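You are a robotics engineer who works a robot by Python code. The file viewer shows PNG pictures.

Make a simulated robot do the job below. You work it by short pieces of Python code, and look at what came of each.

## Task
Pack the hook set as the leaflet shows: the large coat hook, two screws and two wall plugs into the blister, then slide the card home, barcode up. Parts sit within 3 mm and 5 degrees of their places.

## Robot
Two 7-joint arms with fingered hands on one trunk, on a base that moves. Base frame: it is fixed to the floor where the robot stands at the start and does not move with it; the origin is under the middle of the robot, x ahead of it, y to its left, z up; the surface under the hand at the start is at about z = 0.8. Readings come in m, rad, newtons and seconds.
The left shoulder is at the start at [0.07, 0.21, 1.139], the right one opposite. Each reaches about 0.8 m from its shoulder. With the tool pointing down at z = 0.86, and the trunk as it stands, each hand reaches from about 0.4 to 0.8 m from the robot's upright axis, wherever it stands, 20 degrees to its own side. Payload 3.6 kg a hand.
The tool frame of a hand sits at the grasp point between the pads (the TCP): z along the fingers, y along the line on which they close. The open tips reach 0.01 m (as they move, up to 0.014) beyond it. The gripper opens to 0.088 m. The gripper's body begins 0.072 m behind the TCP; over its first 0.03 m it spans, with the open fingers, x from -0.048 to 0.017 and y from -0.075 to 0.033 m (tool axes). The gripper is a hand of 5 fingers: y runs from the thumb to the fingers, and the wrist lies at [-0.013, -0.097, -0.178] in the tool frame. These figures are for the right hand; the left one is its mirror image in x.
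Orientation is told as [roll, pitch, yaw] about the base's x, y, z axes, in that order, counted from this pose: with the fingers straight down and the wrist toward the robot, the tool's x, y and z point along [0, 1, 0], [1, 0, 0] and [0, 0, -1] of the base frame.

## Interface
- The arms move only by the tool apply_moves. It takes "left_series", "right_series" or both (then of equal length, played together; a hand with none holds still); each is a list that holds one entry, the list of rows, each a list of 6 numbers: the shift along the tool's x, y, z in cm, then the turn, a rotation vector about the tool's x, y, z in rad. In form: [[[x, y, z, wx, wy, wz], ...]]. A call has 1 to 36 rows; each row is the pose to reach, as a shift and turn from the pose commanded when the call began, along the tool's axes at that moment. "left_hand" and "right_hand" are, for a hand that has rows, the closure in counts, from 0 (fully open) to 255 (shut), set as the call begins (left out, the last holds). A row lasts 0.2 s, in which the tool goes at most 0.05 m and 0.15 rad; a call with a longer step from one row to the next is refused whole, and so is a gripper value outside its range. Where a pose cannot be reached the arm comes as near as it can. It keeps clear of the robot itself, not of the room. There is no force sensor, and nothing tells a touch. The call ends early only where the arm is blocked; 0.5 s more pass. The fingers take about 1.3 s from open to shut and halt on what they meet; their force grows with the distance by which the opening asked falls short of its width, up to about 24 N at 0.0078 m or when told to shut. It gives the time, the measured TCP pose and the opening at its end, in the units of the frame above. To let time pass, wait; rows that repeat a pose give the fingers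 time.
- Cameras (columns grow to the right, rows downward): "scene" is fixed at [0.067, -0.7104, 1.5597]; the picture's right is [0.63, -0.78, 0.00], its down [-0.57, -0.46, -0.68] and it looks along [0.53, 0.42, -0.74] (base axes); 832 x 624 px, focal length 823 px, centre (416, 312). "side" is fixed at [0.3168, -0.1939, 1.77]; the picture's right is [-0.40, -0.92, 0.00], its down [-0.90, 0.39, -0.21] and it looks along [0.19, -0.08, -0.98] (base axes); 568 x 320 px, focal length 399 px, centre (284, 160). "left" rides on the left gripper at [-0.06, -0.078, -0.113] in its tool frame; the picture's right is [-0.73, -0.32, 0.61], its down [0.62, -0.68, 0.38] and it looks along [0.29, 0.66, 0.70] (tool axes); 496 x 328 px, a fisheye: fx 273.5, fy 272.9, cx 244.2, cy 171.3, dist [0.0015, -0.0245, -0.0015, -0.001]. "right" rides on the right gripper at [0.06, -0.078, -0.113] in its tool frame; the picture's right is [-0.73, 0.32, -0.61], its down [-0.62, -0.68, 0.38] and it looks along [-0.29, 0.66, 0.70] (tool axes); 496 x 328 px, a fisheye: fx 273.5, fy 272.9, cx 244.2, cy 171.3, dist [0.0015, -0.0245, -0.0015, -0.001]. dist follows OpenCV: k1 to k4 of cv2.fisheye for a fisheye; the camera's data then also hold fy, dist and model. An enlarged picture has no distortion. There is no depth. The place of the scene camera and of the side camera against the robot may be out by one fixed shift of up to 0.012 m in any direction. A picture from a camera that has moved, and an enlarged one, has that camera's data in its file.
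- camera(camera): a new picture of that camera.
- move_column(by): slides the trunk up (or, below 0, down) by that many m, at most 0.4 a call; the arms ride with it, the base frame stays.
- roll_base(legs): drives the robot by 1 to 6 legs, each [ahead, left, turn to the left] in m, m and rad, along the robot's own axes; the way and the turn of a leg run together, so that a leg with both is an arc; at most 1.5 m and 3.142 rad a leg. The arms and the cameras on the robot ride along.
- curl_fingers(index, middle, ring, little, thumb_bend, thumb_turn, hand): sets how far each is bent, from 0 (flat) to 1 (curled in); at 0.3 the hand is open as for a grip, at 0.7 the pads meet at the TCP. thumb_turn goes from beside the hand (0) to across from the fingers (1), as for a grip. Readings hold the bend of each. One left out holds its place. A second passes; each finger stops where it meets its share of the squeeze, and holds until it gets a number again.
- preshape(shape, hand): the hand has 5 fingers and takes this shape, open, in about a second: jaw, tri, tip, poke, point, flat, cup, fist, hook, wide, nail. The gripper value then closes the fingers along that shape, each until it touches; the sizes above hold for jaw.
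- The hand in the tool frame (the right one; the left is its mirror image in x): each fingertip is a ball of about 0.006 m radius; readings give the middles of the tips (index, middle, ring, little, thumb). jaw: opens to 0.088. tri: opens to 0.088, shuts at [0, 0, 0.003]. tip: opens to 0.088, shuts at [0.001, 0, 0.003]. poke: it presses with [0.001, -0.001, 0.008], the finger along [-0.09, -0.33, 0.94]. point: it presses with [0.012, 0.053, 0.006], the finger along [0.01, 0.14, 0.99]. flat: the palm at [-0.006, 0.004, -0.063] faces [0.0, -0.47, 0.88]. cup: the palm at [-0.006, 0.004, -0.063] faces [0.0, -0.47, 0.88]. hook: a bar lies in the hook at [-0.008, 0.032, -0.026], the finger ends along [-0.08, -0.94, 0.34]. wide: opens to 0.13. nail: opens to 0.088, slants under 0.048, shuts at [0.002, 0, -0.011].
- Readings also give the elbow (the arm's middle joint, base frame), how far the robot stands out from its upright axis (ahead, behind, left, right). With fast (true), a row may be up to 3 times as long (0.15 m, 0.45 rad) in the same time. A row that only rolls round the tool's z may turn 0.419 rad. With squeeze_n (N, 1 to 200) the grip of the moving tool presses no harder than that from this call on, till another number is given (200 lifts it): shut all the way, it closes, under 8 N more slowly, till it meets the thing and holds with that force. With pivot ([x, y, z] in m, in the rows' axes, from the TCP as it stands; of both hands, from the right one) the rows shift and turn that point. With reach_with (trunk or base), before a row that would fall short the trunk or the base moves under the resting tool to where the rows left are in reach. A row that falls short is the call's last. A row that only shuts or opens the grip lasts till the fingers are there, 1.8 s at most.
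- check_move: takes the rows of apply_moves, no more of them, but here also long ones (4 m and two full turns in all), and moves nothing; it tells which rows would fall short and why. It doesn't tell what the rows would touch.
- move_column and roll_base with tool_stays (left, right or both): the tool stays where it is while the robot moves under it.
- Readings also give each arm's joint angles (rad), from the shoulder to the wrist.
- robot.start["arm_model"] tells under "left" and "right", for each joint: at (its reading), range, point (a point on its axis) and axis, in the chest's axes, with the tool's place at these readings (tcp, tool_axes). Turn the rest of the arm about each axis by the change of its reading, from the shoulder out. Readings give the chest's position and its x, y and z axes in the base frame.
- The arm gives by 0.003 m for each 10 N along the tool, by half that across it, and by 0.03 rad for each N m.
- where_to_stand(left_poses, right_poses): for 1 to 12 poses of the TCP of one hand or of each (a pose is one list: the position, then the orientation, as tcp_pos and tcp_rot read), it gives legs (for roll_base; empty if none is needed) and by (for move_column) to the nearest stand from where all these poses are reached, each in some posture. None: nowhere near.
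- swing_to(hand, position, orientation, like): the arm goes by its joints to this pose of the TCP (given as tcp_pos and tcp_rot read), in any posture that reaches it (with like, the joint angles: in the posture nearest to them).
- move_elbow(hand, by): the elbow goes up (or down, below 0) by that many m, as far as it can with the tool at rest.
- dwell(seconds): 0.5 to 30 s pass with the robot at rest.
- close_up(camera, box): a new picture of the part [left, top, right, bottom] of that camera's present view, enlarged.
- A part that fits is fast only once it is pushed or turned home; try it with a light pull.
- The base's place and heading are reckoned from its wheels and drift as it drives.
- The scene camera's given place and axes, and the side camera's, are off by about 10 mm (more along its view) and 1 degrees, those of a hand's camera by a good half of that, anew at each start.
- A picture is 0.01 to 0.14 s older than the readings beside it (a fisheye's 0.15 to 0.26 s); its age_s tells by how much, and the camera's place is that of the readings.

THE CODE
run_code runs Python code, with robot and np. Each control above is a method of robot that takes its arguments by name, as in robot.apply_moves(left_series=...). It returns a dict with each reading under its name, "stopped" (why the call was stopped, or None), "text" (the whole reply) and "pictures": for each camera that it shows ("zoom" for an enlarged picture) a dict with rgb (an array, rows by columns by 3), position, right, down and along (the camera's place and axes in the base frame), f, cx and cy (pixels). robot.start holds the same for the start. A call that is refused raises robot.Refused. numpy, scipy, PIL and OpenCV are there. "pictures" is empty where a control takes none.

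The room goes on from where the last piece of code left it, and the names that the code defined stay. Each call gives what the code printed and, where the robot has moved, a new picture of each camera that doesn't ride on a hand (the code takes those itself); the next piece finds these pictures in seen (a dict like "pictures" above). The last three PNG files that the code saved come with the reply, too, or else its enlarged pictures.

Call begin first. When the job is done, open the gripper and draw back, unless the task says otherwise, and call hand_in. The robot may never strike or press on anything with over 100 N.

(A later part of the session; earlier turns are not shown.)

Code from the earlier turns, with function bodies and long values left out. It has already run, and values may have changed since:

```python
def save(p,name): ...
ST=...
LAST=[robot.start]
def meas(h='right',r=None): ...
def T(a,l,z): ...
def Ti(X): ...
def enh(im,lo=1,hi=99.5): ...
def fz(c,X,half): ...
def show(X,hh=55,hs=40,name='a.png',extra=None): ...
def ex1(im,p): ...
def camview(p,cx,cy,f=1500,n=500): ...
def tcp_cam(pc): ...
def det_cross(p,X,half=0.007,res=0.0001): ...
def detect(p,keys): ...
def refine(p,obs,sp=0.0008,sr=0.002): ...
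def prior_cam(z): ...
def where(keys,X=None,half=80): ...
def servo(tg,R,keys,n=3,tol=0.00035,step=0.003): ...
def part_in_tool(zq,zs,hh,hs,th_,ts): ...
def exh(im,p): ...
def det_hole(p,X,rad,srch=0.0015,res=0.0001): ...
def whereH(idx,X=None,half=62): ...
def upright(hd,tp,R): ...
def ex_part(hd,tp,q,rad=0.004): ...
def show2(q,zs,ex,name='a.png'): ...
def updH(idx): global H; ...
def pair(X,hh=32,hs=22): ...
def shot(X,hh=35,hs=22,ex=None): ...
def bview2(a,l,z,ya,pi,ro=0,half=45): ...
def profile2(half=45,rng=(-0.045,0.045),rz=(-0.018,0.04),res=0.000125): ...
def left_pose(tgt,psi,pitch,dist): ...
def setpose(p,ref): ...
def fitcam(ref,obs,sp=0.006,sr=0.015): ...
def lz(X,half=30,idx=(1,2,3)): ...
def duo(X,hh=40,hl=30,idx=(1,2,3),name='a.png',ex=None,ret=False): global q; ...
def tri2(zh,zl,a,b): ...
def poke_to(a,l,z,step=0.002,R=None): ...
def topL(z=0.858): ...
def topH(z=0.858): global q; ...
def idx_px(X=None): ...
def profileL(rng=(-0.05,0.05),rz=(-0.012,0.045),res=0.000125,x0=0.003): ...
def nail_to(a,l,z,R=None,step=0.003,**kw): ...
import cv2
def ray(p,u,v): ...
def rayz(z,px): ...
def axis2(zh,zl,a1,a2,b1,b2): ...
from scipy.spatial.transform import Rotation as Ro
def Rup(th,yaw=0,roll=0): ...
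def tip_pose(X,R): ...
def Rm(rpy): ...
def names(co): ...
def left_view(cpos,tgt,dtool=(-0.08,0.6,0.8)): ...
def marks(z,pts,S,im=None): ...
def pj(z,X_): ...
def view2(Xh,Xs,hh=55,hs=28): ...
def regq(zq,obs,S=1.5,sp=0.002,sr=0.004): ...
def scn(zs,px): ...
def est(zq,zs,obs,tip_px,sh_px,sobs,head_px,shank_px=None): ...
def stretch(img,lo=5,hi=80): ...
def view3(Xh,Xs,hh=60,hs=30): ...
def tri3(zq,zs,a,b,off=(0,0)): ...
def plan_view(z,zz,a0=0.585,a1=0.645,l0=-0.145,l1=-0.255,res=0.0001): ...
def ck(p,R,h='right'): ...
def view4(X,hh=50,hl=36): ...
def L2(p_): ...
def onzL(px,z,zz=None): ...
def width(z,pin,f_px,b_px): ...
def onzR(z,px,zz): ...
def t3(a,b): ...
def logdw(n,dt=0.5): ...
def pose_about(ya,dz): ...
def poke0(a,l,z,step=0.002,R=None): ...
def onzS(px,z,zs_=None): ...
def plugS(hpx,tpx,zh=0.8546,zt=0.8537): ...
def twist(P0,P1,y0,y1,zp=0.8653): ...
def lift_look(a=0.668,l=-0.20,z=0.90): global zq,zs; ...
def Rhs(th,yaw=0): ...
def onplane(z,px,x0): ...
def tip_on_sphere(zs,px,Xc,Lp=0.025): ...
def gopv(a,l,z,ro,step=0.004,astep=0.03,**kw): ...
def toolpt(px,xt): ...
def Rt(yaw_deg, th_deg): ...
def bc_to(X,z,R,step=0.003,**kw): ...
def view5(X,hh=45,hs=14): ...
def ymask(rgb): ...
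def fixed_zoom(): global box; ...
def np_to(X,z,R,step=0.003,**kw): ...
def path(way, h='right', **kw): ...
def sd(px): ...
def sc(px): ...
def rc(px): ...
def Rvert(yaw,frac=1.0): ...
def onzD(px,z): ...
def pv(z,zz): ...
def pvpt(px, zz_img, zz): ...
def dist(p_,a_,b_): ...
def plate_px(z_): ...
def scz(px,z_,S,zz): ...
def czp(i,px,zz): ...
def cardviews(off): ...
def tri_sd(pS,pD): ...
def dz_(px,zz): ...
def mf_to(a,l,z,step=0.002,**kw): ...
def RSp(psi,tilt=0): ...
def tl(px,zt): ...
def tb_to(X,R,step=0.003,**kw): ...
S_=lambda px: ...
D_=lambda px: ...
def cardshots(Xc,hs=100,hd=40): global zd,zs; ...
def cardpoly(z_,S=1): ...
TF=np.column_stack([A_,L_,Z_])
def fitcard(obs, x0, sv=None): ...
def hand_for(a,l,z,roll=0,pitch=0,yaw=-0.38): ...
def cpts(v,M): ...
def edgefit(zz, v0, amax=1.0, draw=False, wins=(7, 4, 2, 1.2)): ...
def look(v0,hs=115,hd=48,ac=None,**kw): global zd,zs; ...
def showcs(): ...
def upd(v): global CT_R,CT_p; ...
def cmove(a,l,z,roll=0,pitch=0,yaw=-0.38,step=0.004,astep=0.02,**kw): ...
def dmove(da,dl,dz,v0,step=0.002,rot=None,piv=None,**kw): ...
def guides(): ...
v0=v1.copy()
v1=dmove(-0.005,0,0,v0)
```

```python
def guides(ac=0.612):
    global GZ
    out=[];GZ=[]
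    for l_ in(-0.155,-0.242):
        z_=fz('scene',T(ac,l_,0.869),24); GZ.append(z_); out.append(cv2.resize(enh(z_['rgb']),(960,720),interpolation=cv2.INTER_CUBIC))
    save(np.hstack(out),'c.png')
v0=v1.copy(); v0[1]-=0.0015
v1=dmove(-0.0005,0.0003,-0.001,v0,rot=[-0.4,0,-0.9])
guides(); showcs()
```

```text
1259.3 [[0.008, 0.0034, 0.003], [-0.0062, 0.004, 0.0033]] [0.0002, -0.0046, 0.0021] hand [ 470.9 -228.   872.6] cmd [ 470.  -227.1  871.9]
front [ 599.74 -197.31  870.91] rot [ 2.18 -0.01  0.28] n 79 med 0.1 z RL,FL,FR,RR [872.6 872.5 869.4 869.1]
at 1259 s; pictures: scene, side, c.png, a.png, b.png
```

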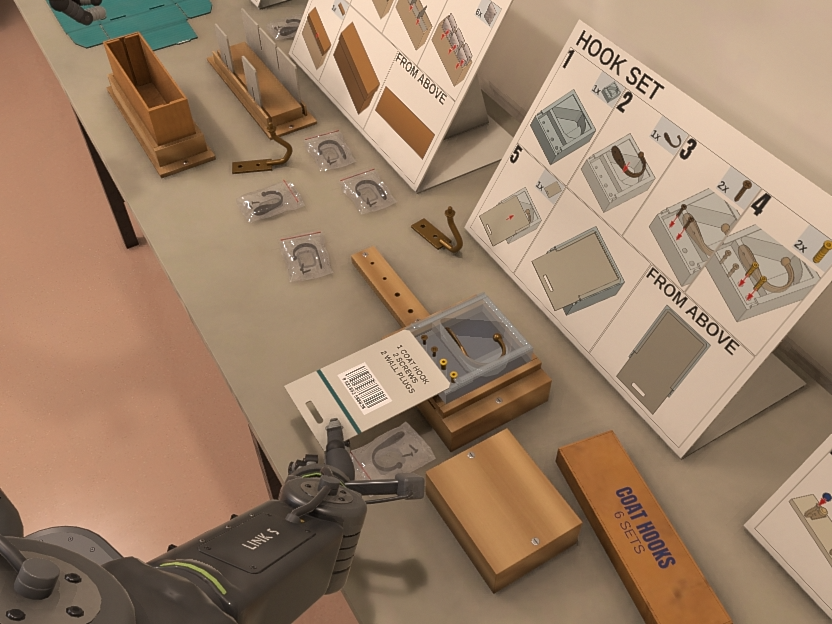

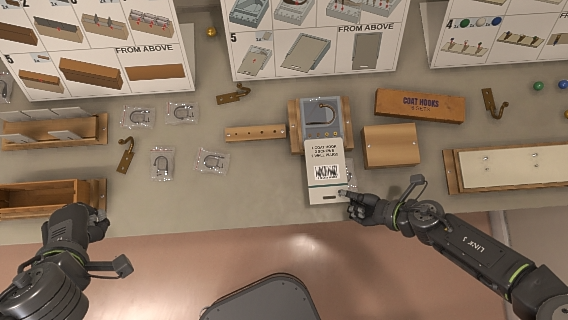

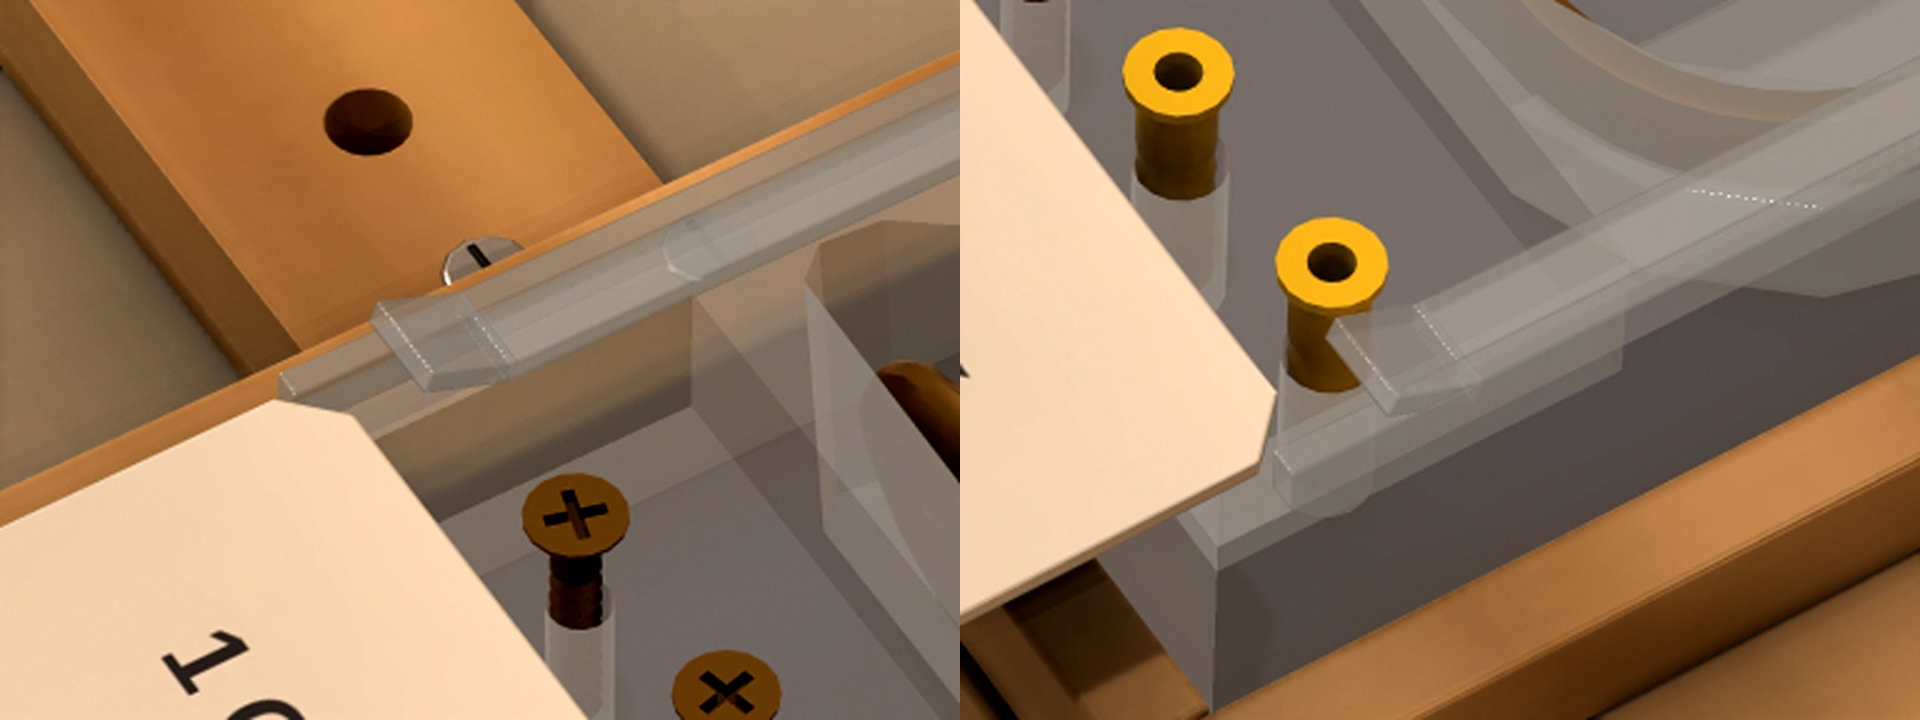

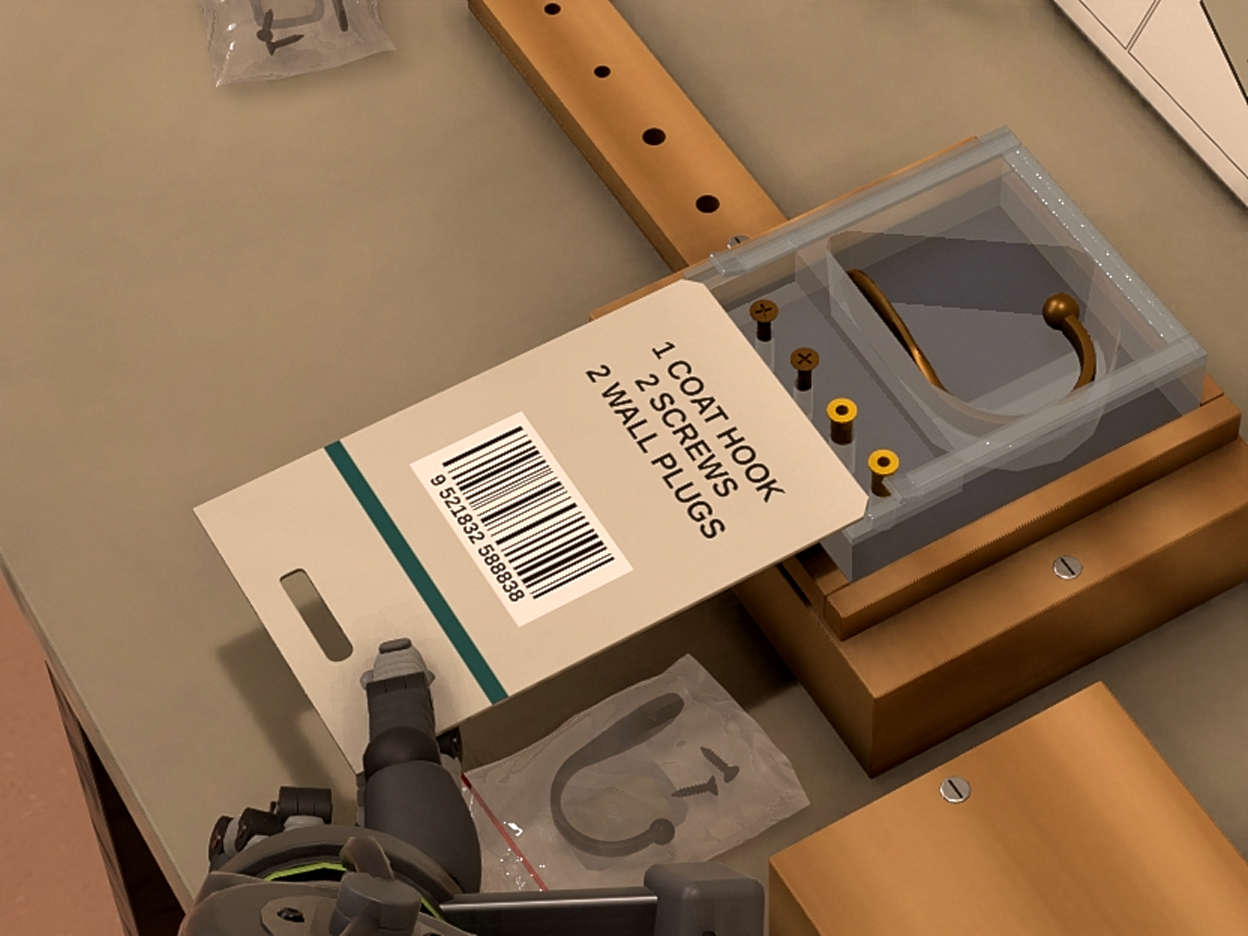

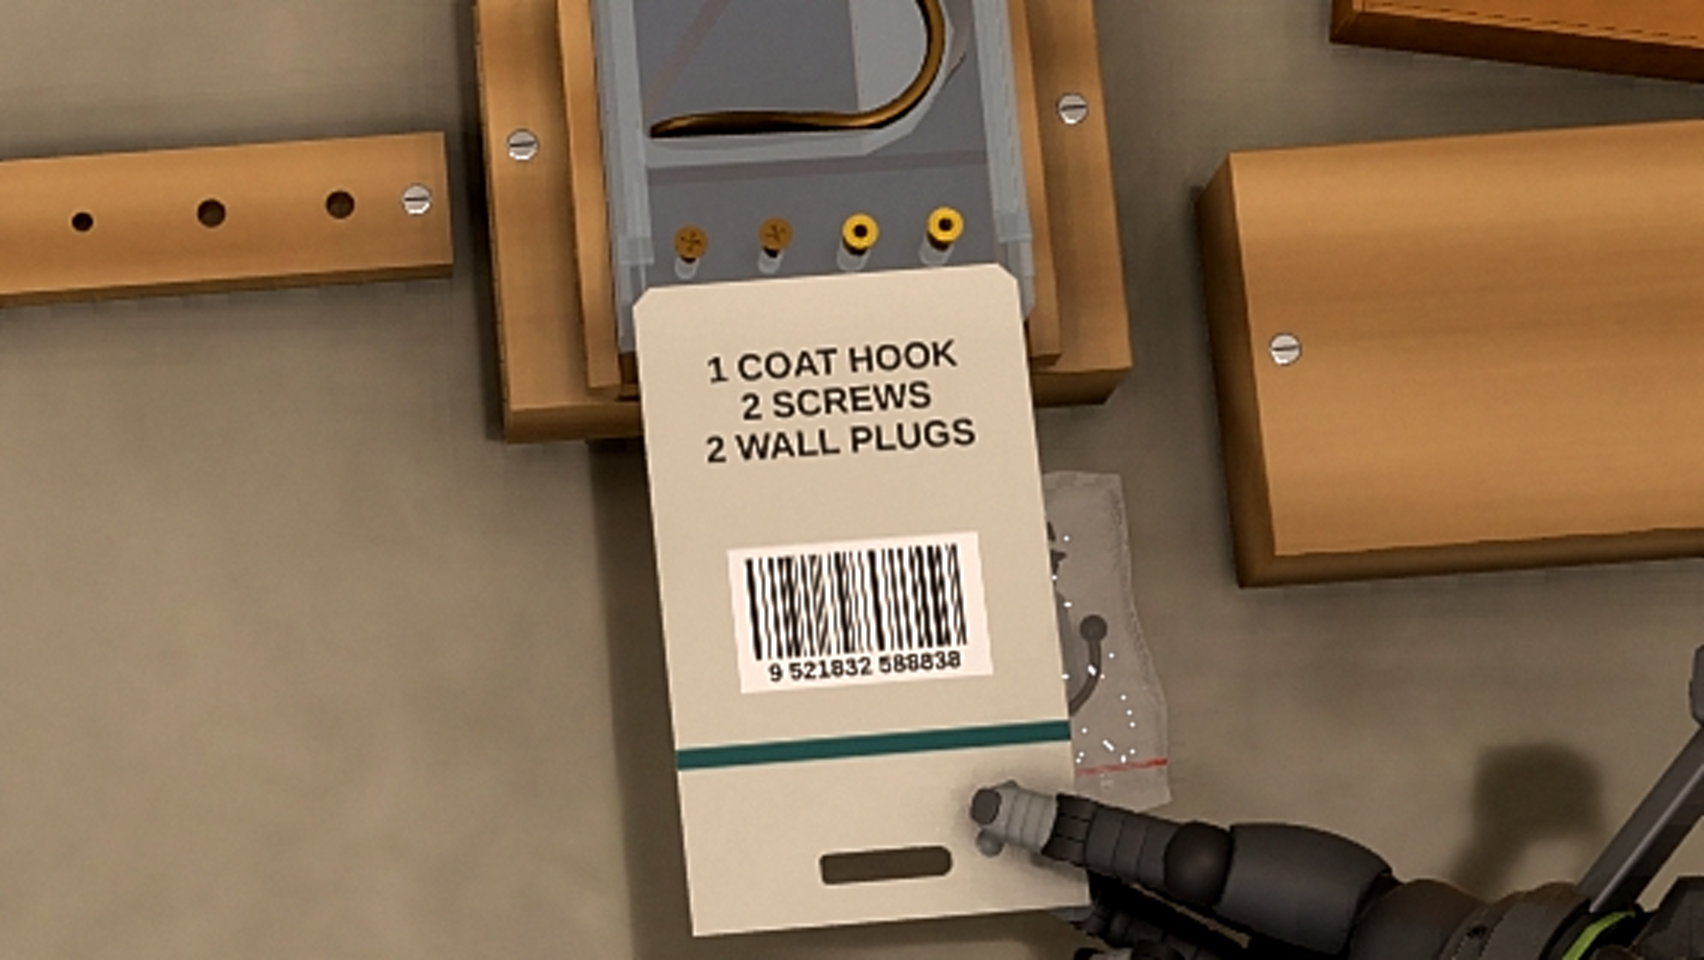

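```python
v0=v1.copy(); v0[1]-=0.0007; v0[2]=0.8695; v0[3]=0
v1=dmove(-0.001,0.0003,0.001,v0,rot=[-2.8,0.5,-0.4])
guides(); showcs()
```

```text
1260.5 [[0.0081, 0.0051, 0.003], [-0.0081, 0.0049, 0.0027]] [0.0002, -0.0046, 0.0021] hand [ 469.5 -227.   872.4] cmd [ 469.  -226.8  872.9]
front [ 598.94 -198.32  872.73] rot [ 4.48 -0.43 -0.54] n 79 med 0.11 z RL,FL,FR,RR [875.2 875.9 869.6 868.1]
at 1261 s; pictures: scene, side, c.png, a.png, b.png
```

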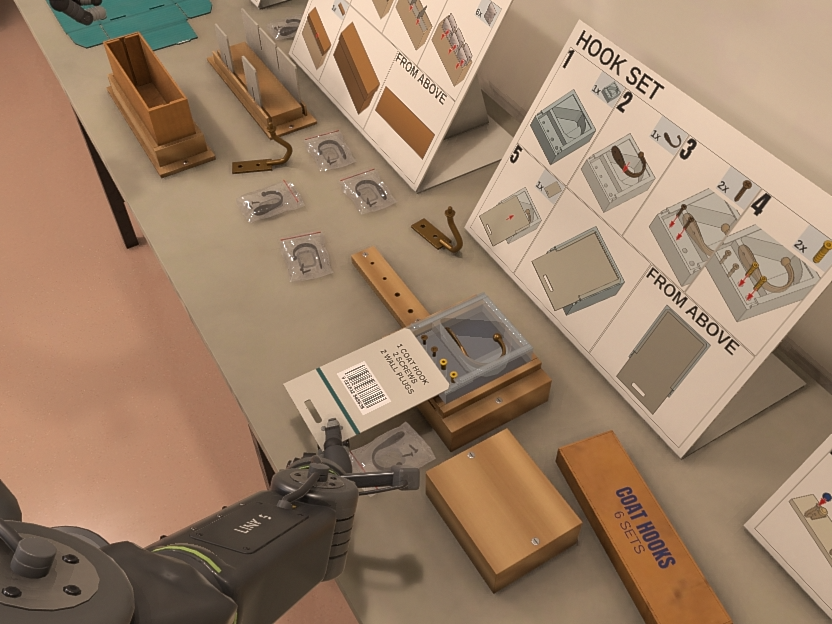

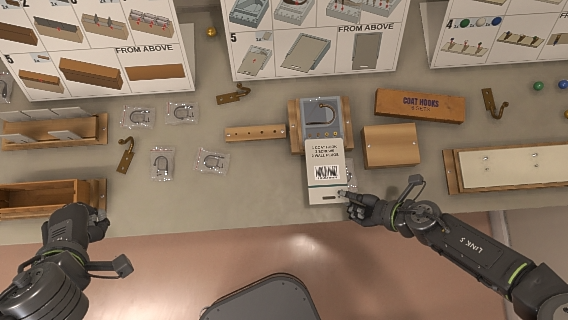

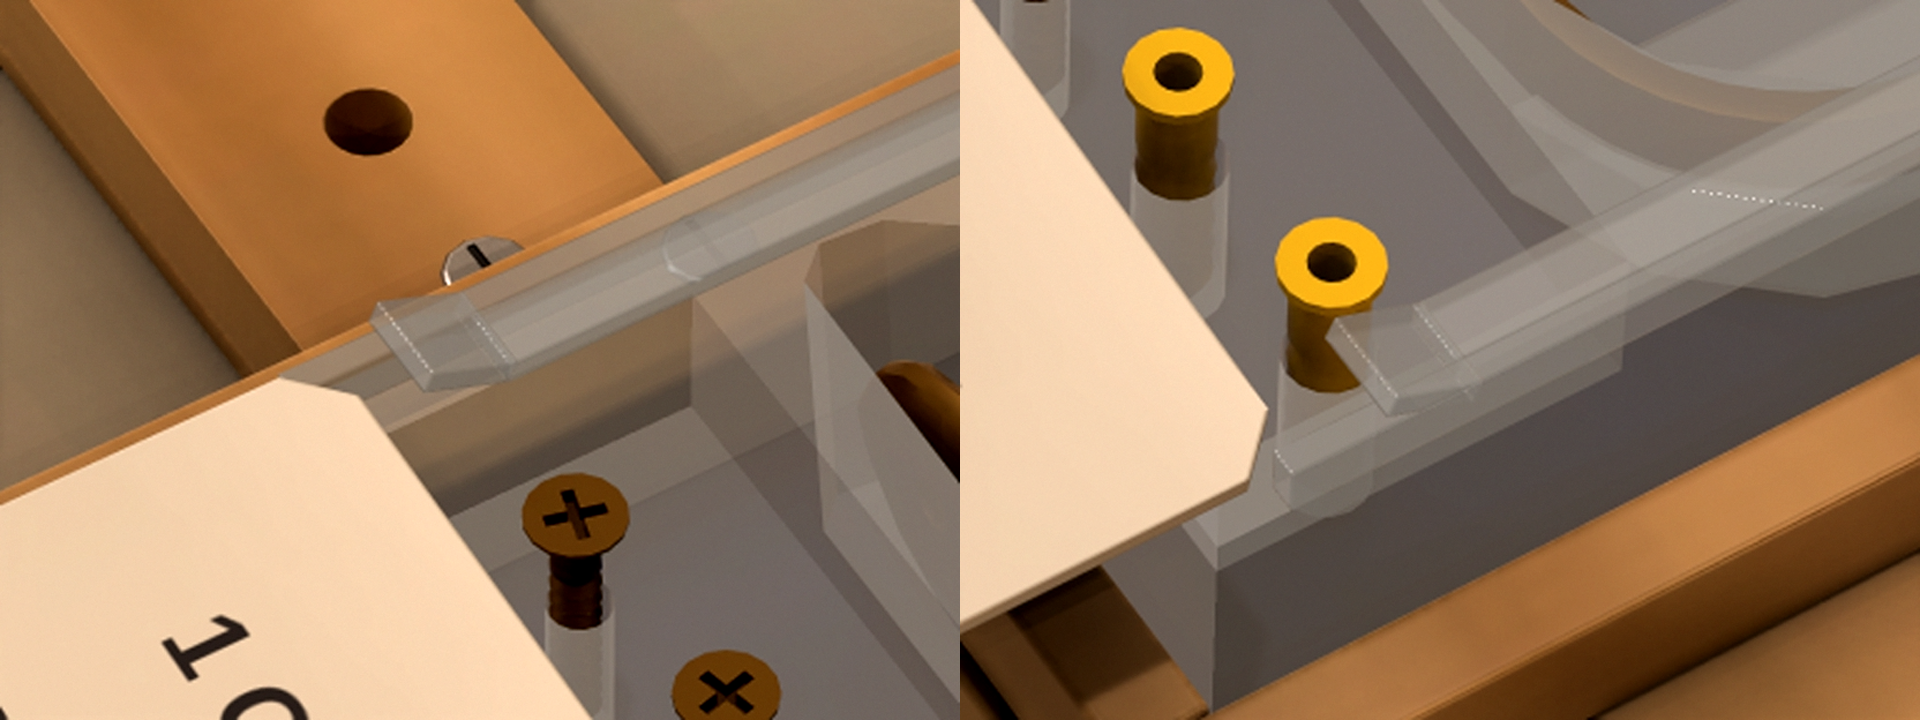

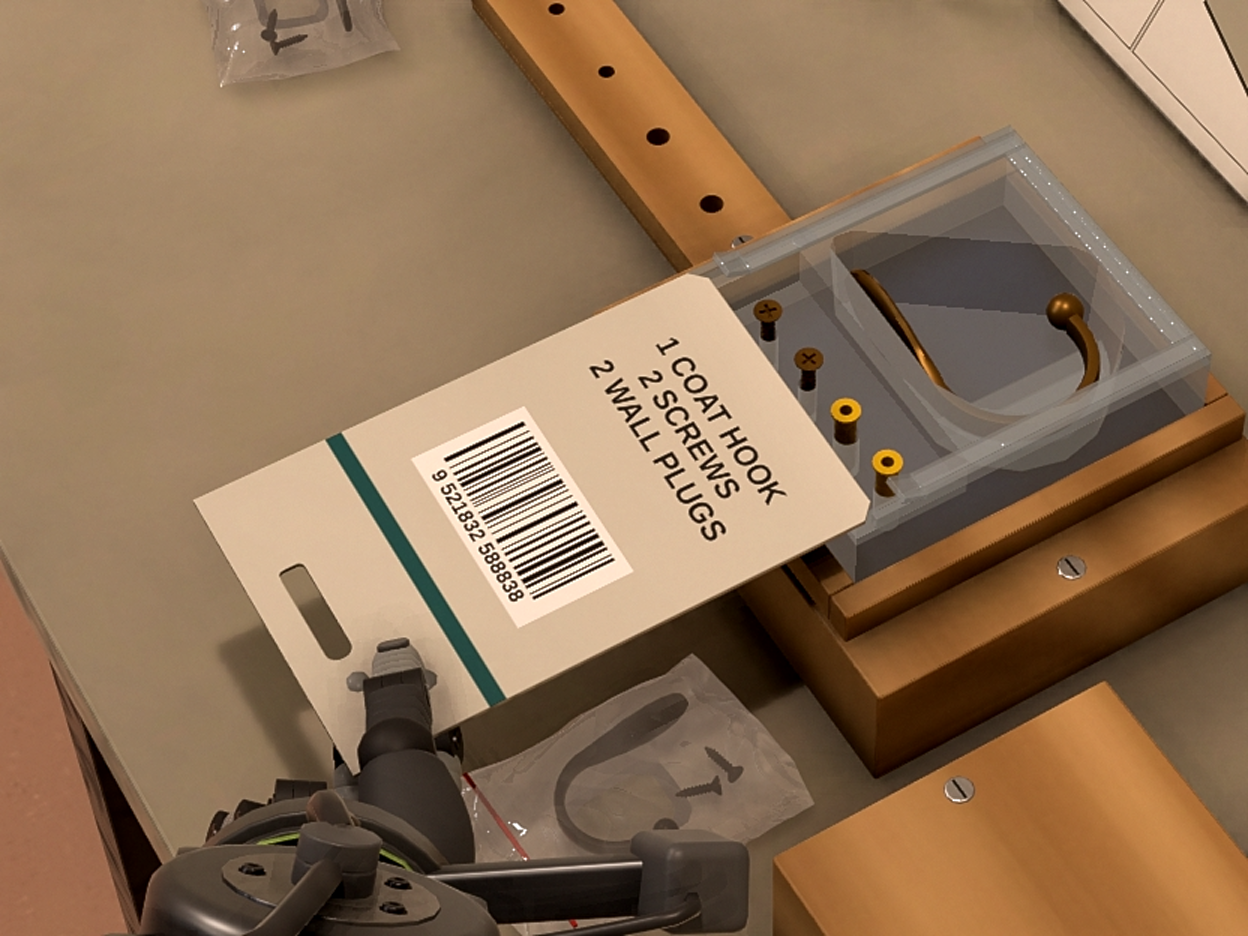

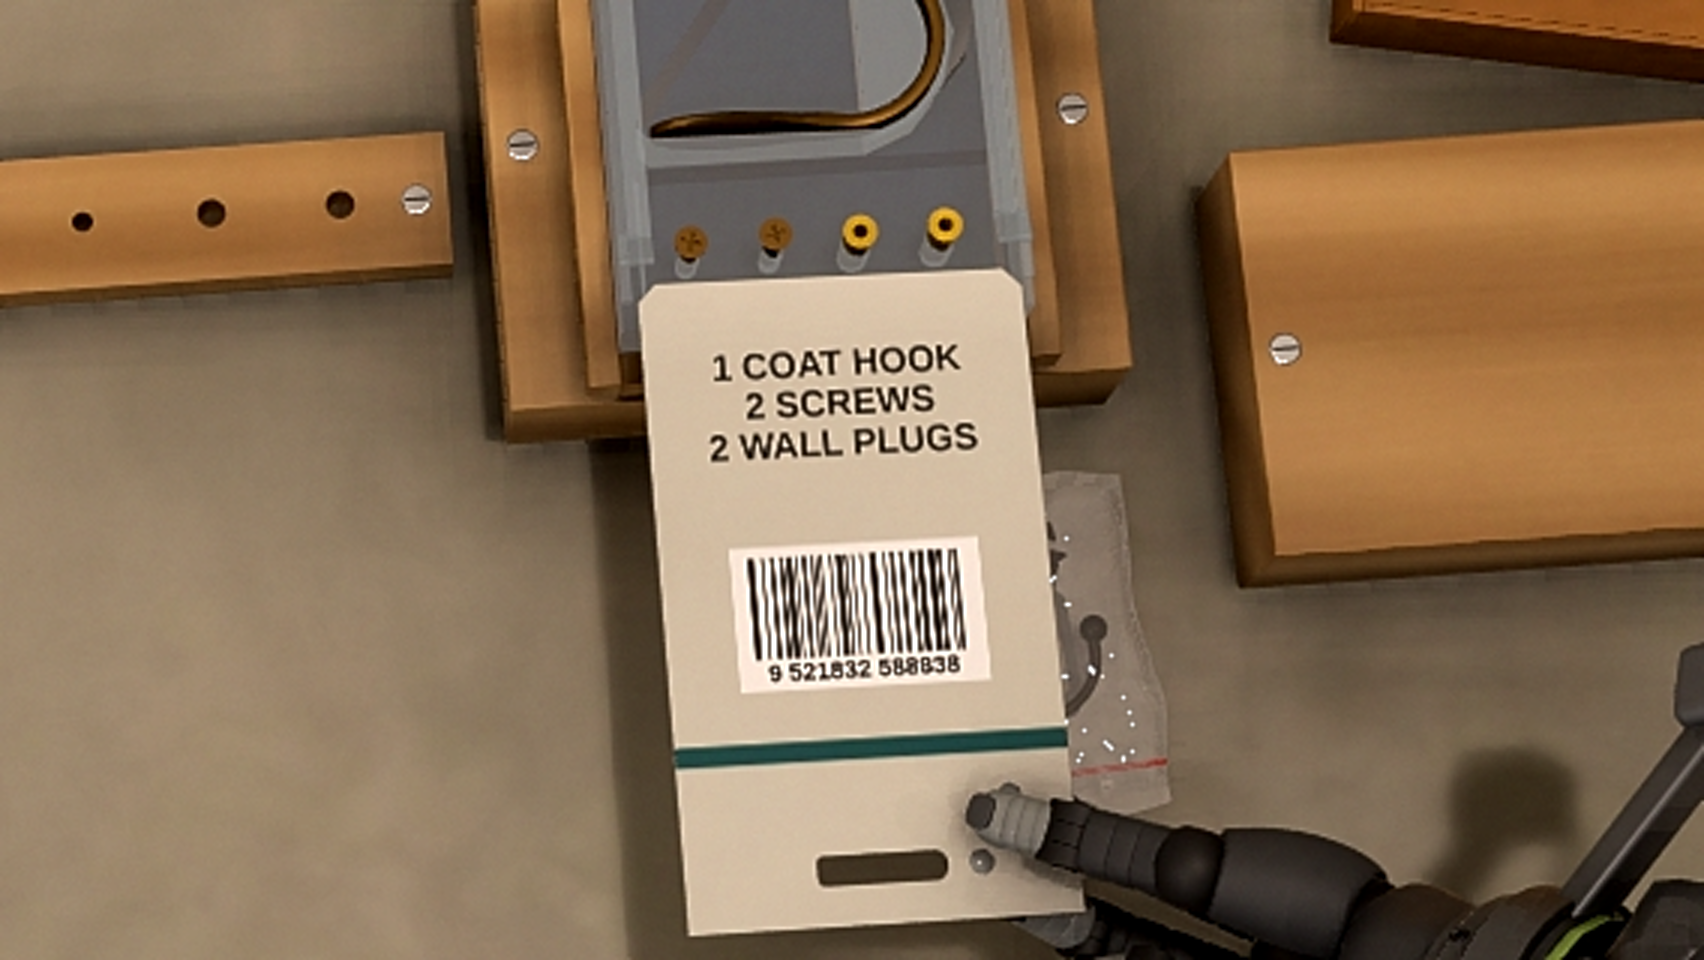

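```python
def hold(n=4,**kw):
    rr=robot.apply_moves(right_series=[[[0,0,0,0,0,0]]*n],**kw); LAST[0]=rr
    print(rr['clock'],rr['right_fingertips'][:2],rr['right_fingertips'][4],rr['right_finger_gap'],rr['right_bend']); return rr
hold(5,right_hand=255,squeeze_n=6)
v1=look(v1)
hold(4)
v1=look(v1)
guides(); showcs()
```

```text
1261.6 [[0.0081, 0.0051, 0.003], [-0.0081, 0.0052, 0.0038]] [0.0016, -0.0052, 0.002] 0.0 [0.7, 0.7, 1.0, 1.0, 0.71, 1.0]
front [ 599.29 -200.96  869.8 ] rot [ 0.79  0.32 -1.77] n 79 med 0.07 z RL,FL,FR,RR [871.3 870.4 869.2 870. ]
1262.5 [[0.0081, 0.0051, 0.003], [-0.0081, 0.0052, 0.0038]] [0.0016, -0.0052, 0.002] 0.0 [0.7, 0.7, 1.0, 1.0, 0.7, 1.0]
front [ 599.16 -200.82  869.42] rot [ 0.25  0.29 -1.83] n 79 med 0.07 z RL,FL,FR,RR [870.4 869.6 869.2 870. ]
at 1263 s; pictures: scene, side, c.png, a.png, b.png
```

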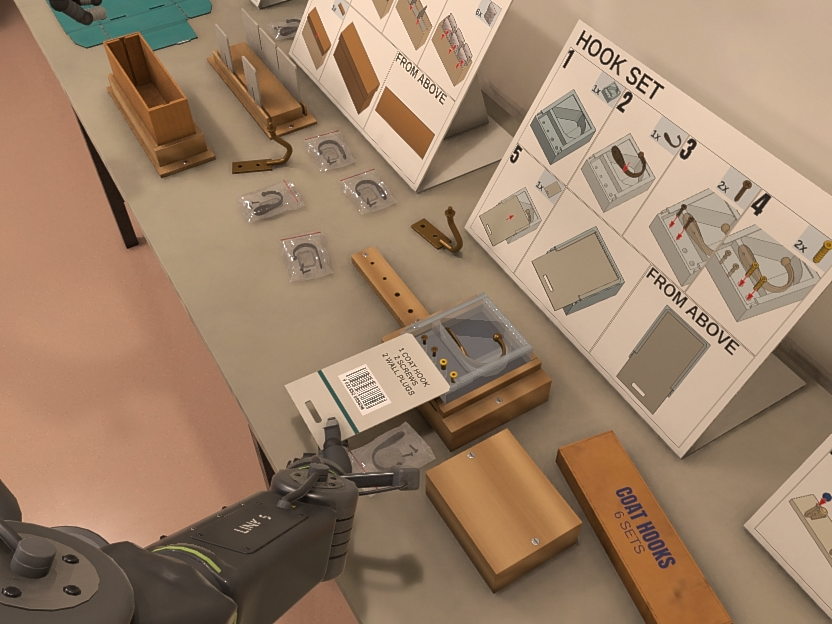

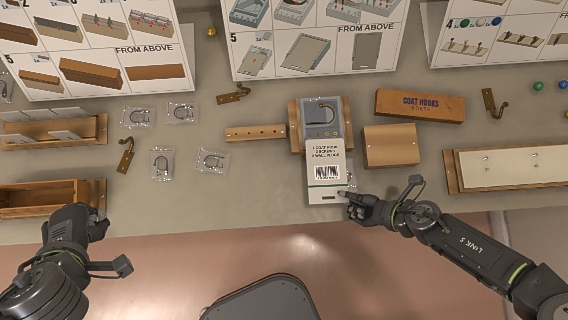

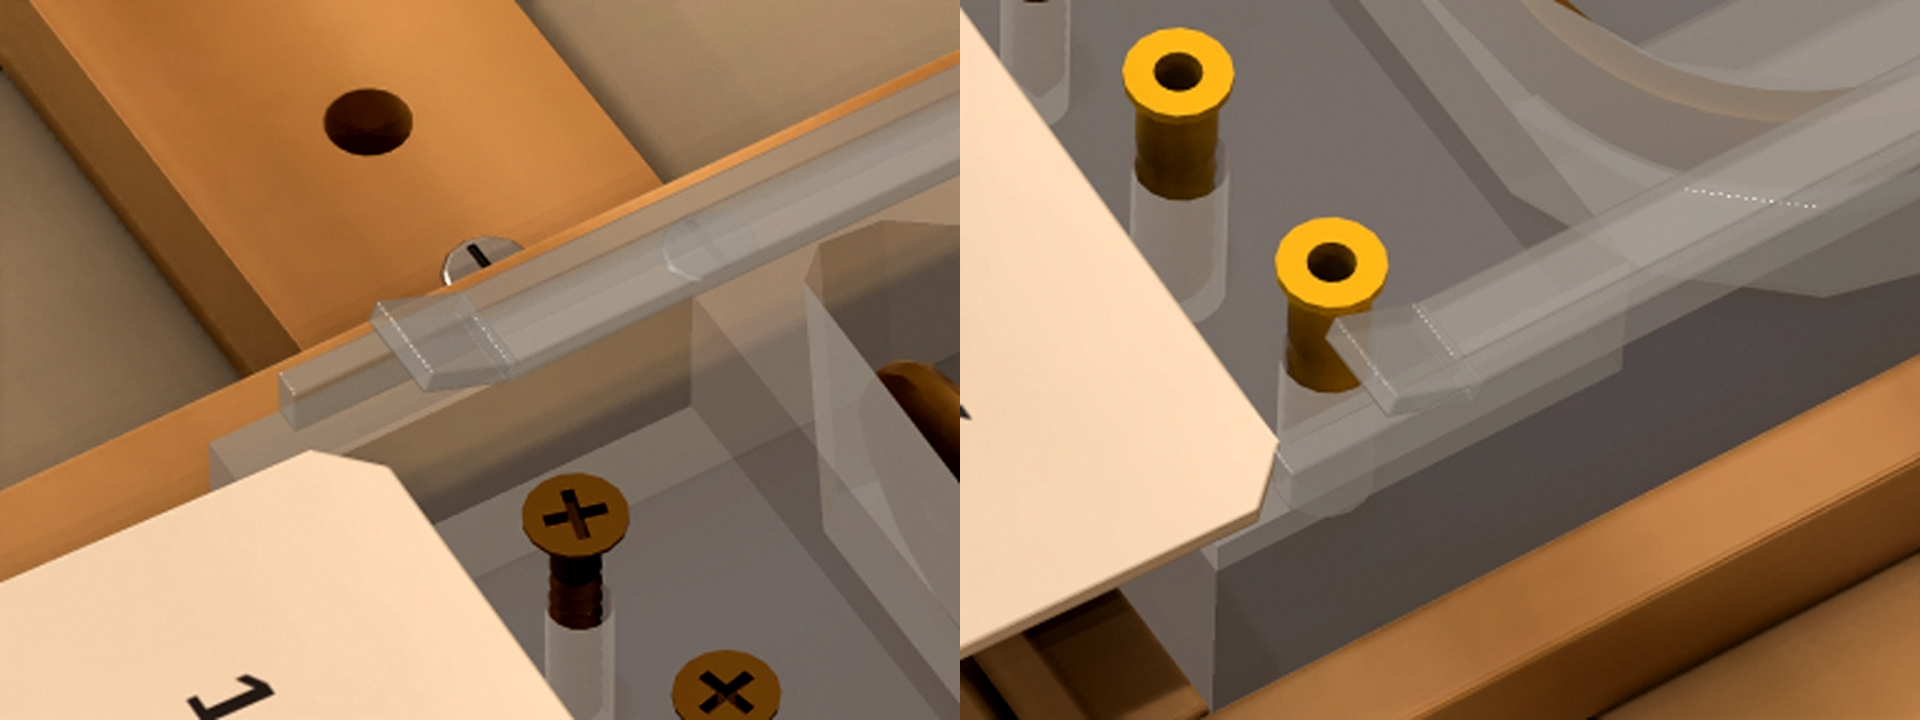

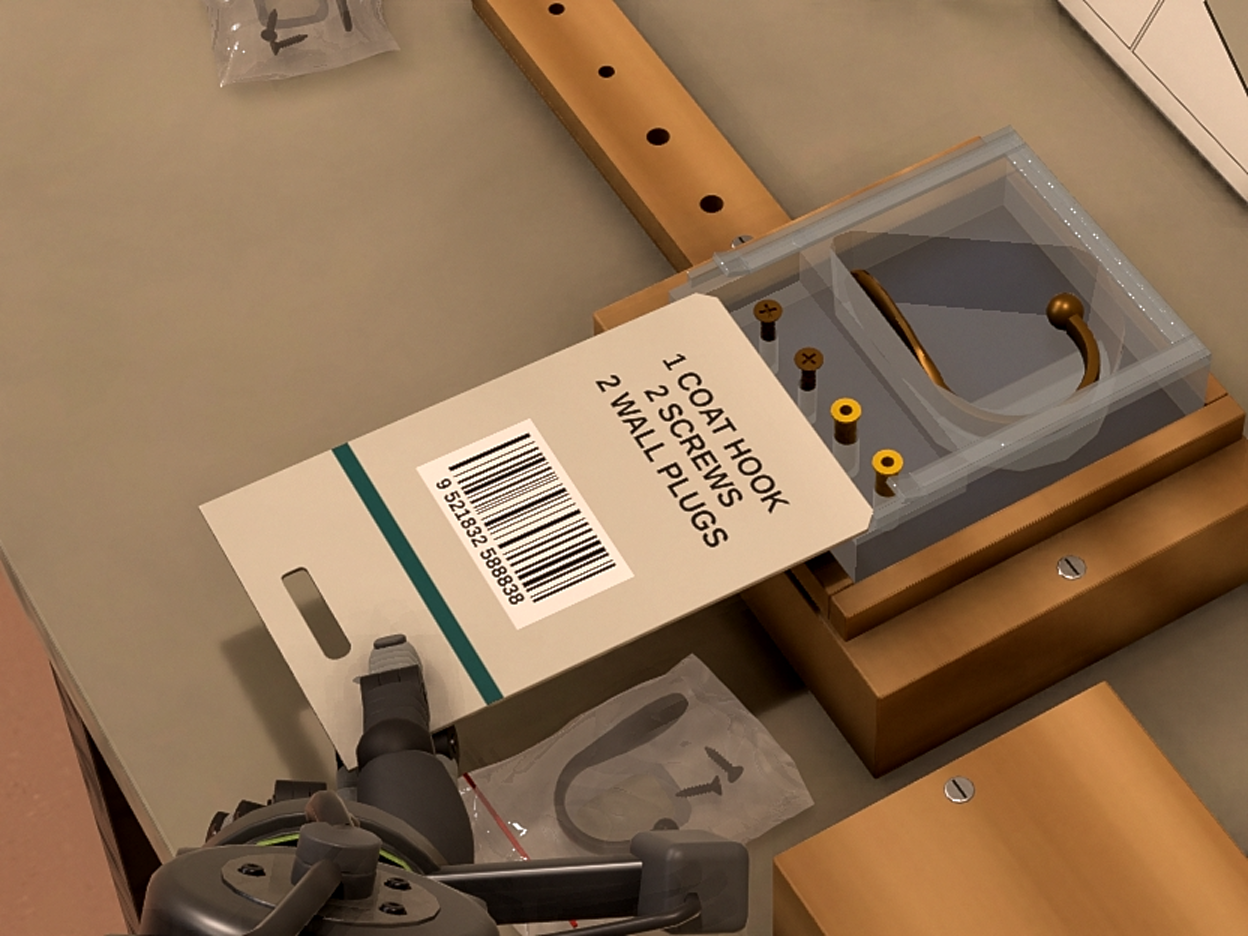

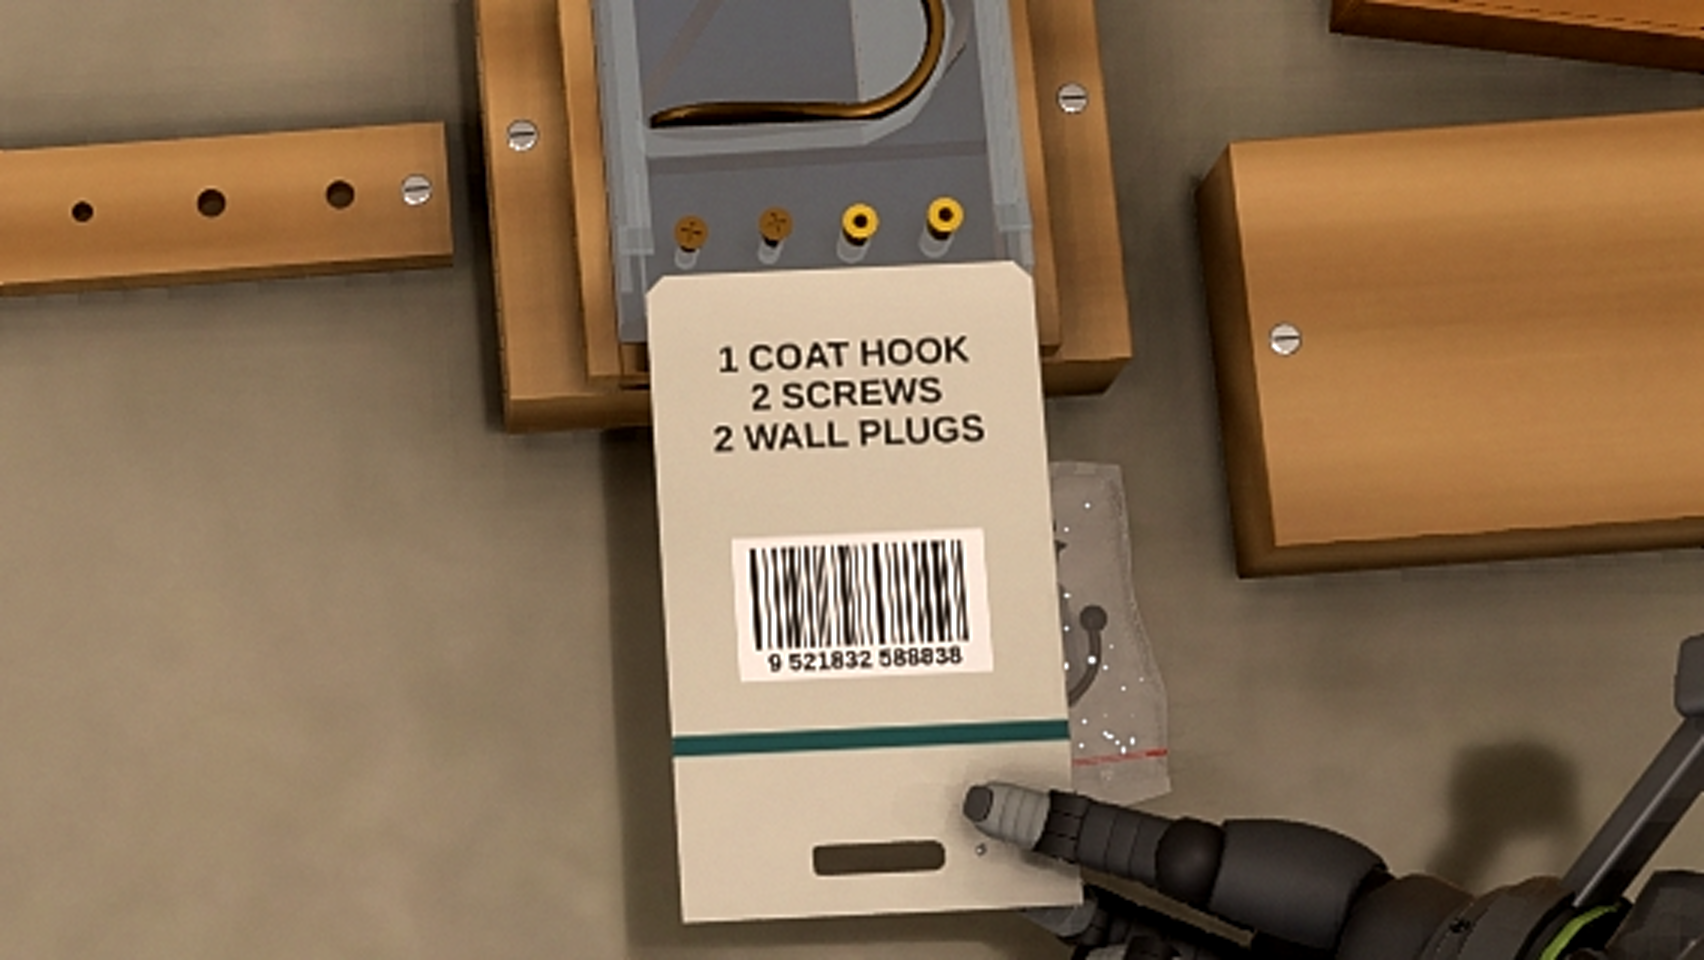

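```python
S_g=960/832
print('left inner bottom',scz((297,429),GZ[0],S_g,0.868))
print('right inner bottom',scz((1277-960,481),GZ[1],S_g,0.868),'outer',scz((1293-960,503),GZ[1],S_g,0.868))
v0=v1.copy(); v0[1]+=0.0028; v0[5]+=np.radians(1.25)
v1=dmove(-0.0005,0.0,0.0005,v0,rot=[0,0,1.25])
guides(); showcs()
```

```text
left inner bottom [ 0.5105 -0.3453  0.868 ]
right inner bottom [ 0.4793 -0.4311  0.868 ] outer [ 0.4785 -0.4331  0.868 ]
1263.2 [[0.0081, 0.0051, 0.003], [-0.0081, 0.0052, 0.0038]] [0.0016, -0.0052, 0.002] hand [ 468.2 -227.6  872.6] cmd [ 468.5 -226.8  873.4]
front [ 598.48 -200.38  869.3 ] rot [ 0.14  0.6  -1.39] n 79 med 0.07 z RL,FL,FR,RR [871.  869.4 869.2 870.8]
at 1263 s; pictures: scene, side, c.png, a.png, b.png
```

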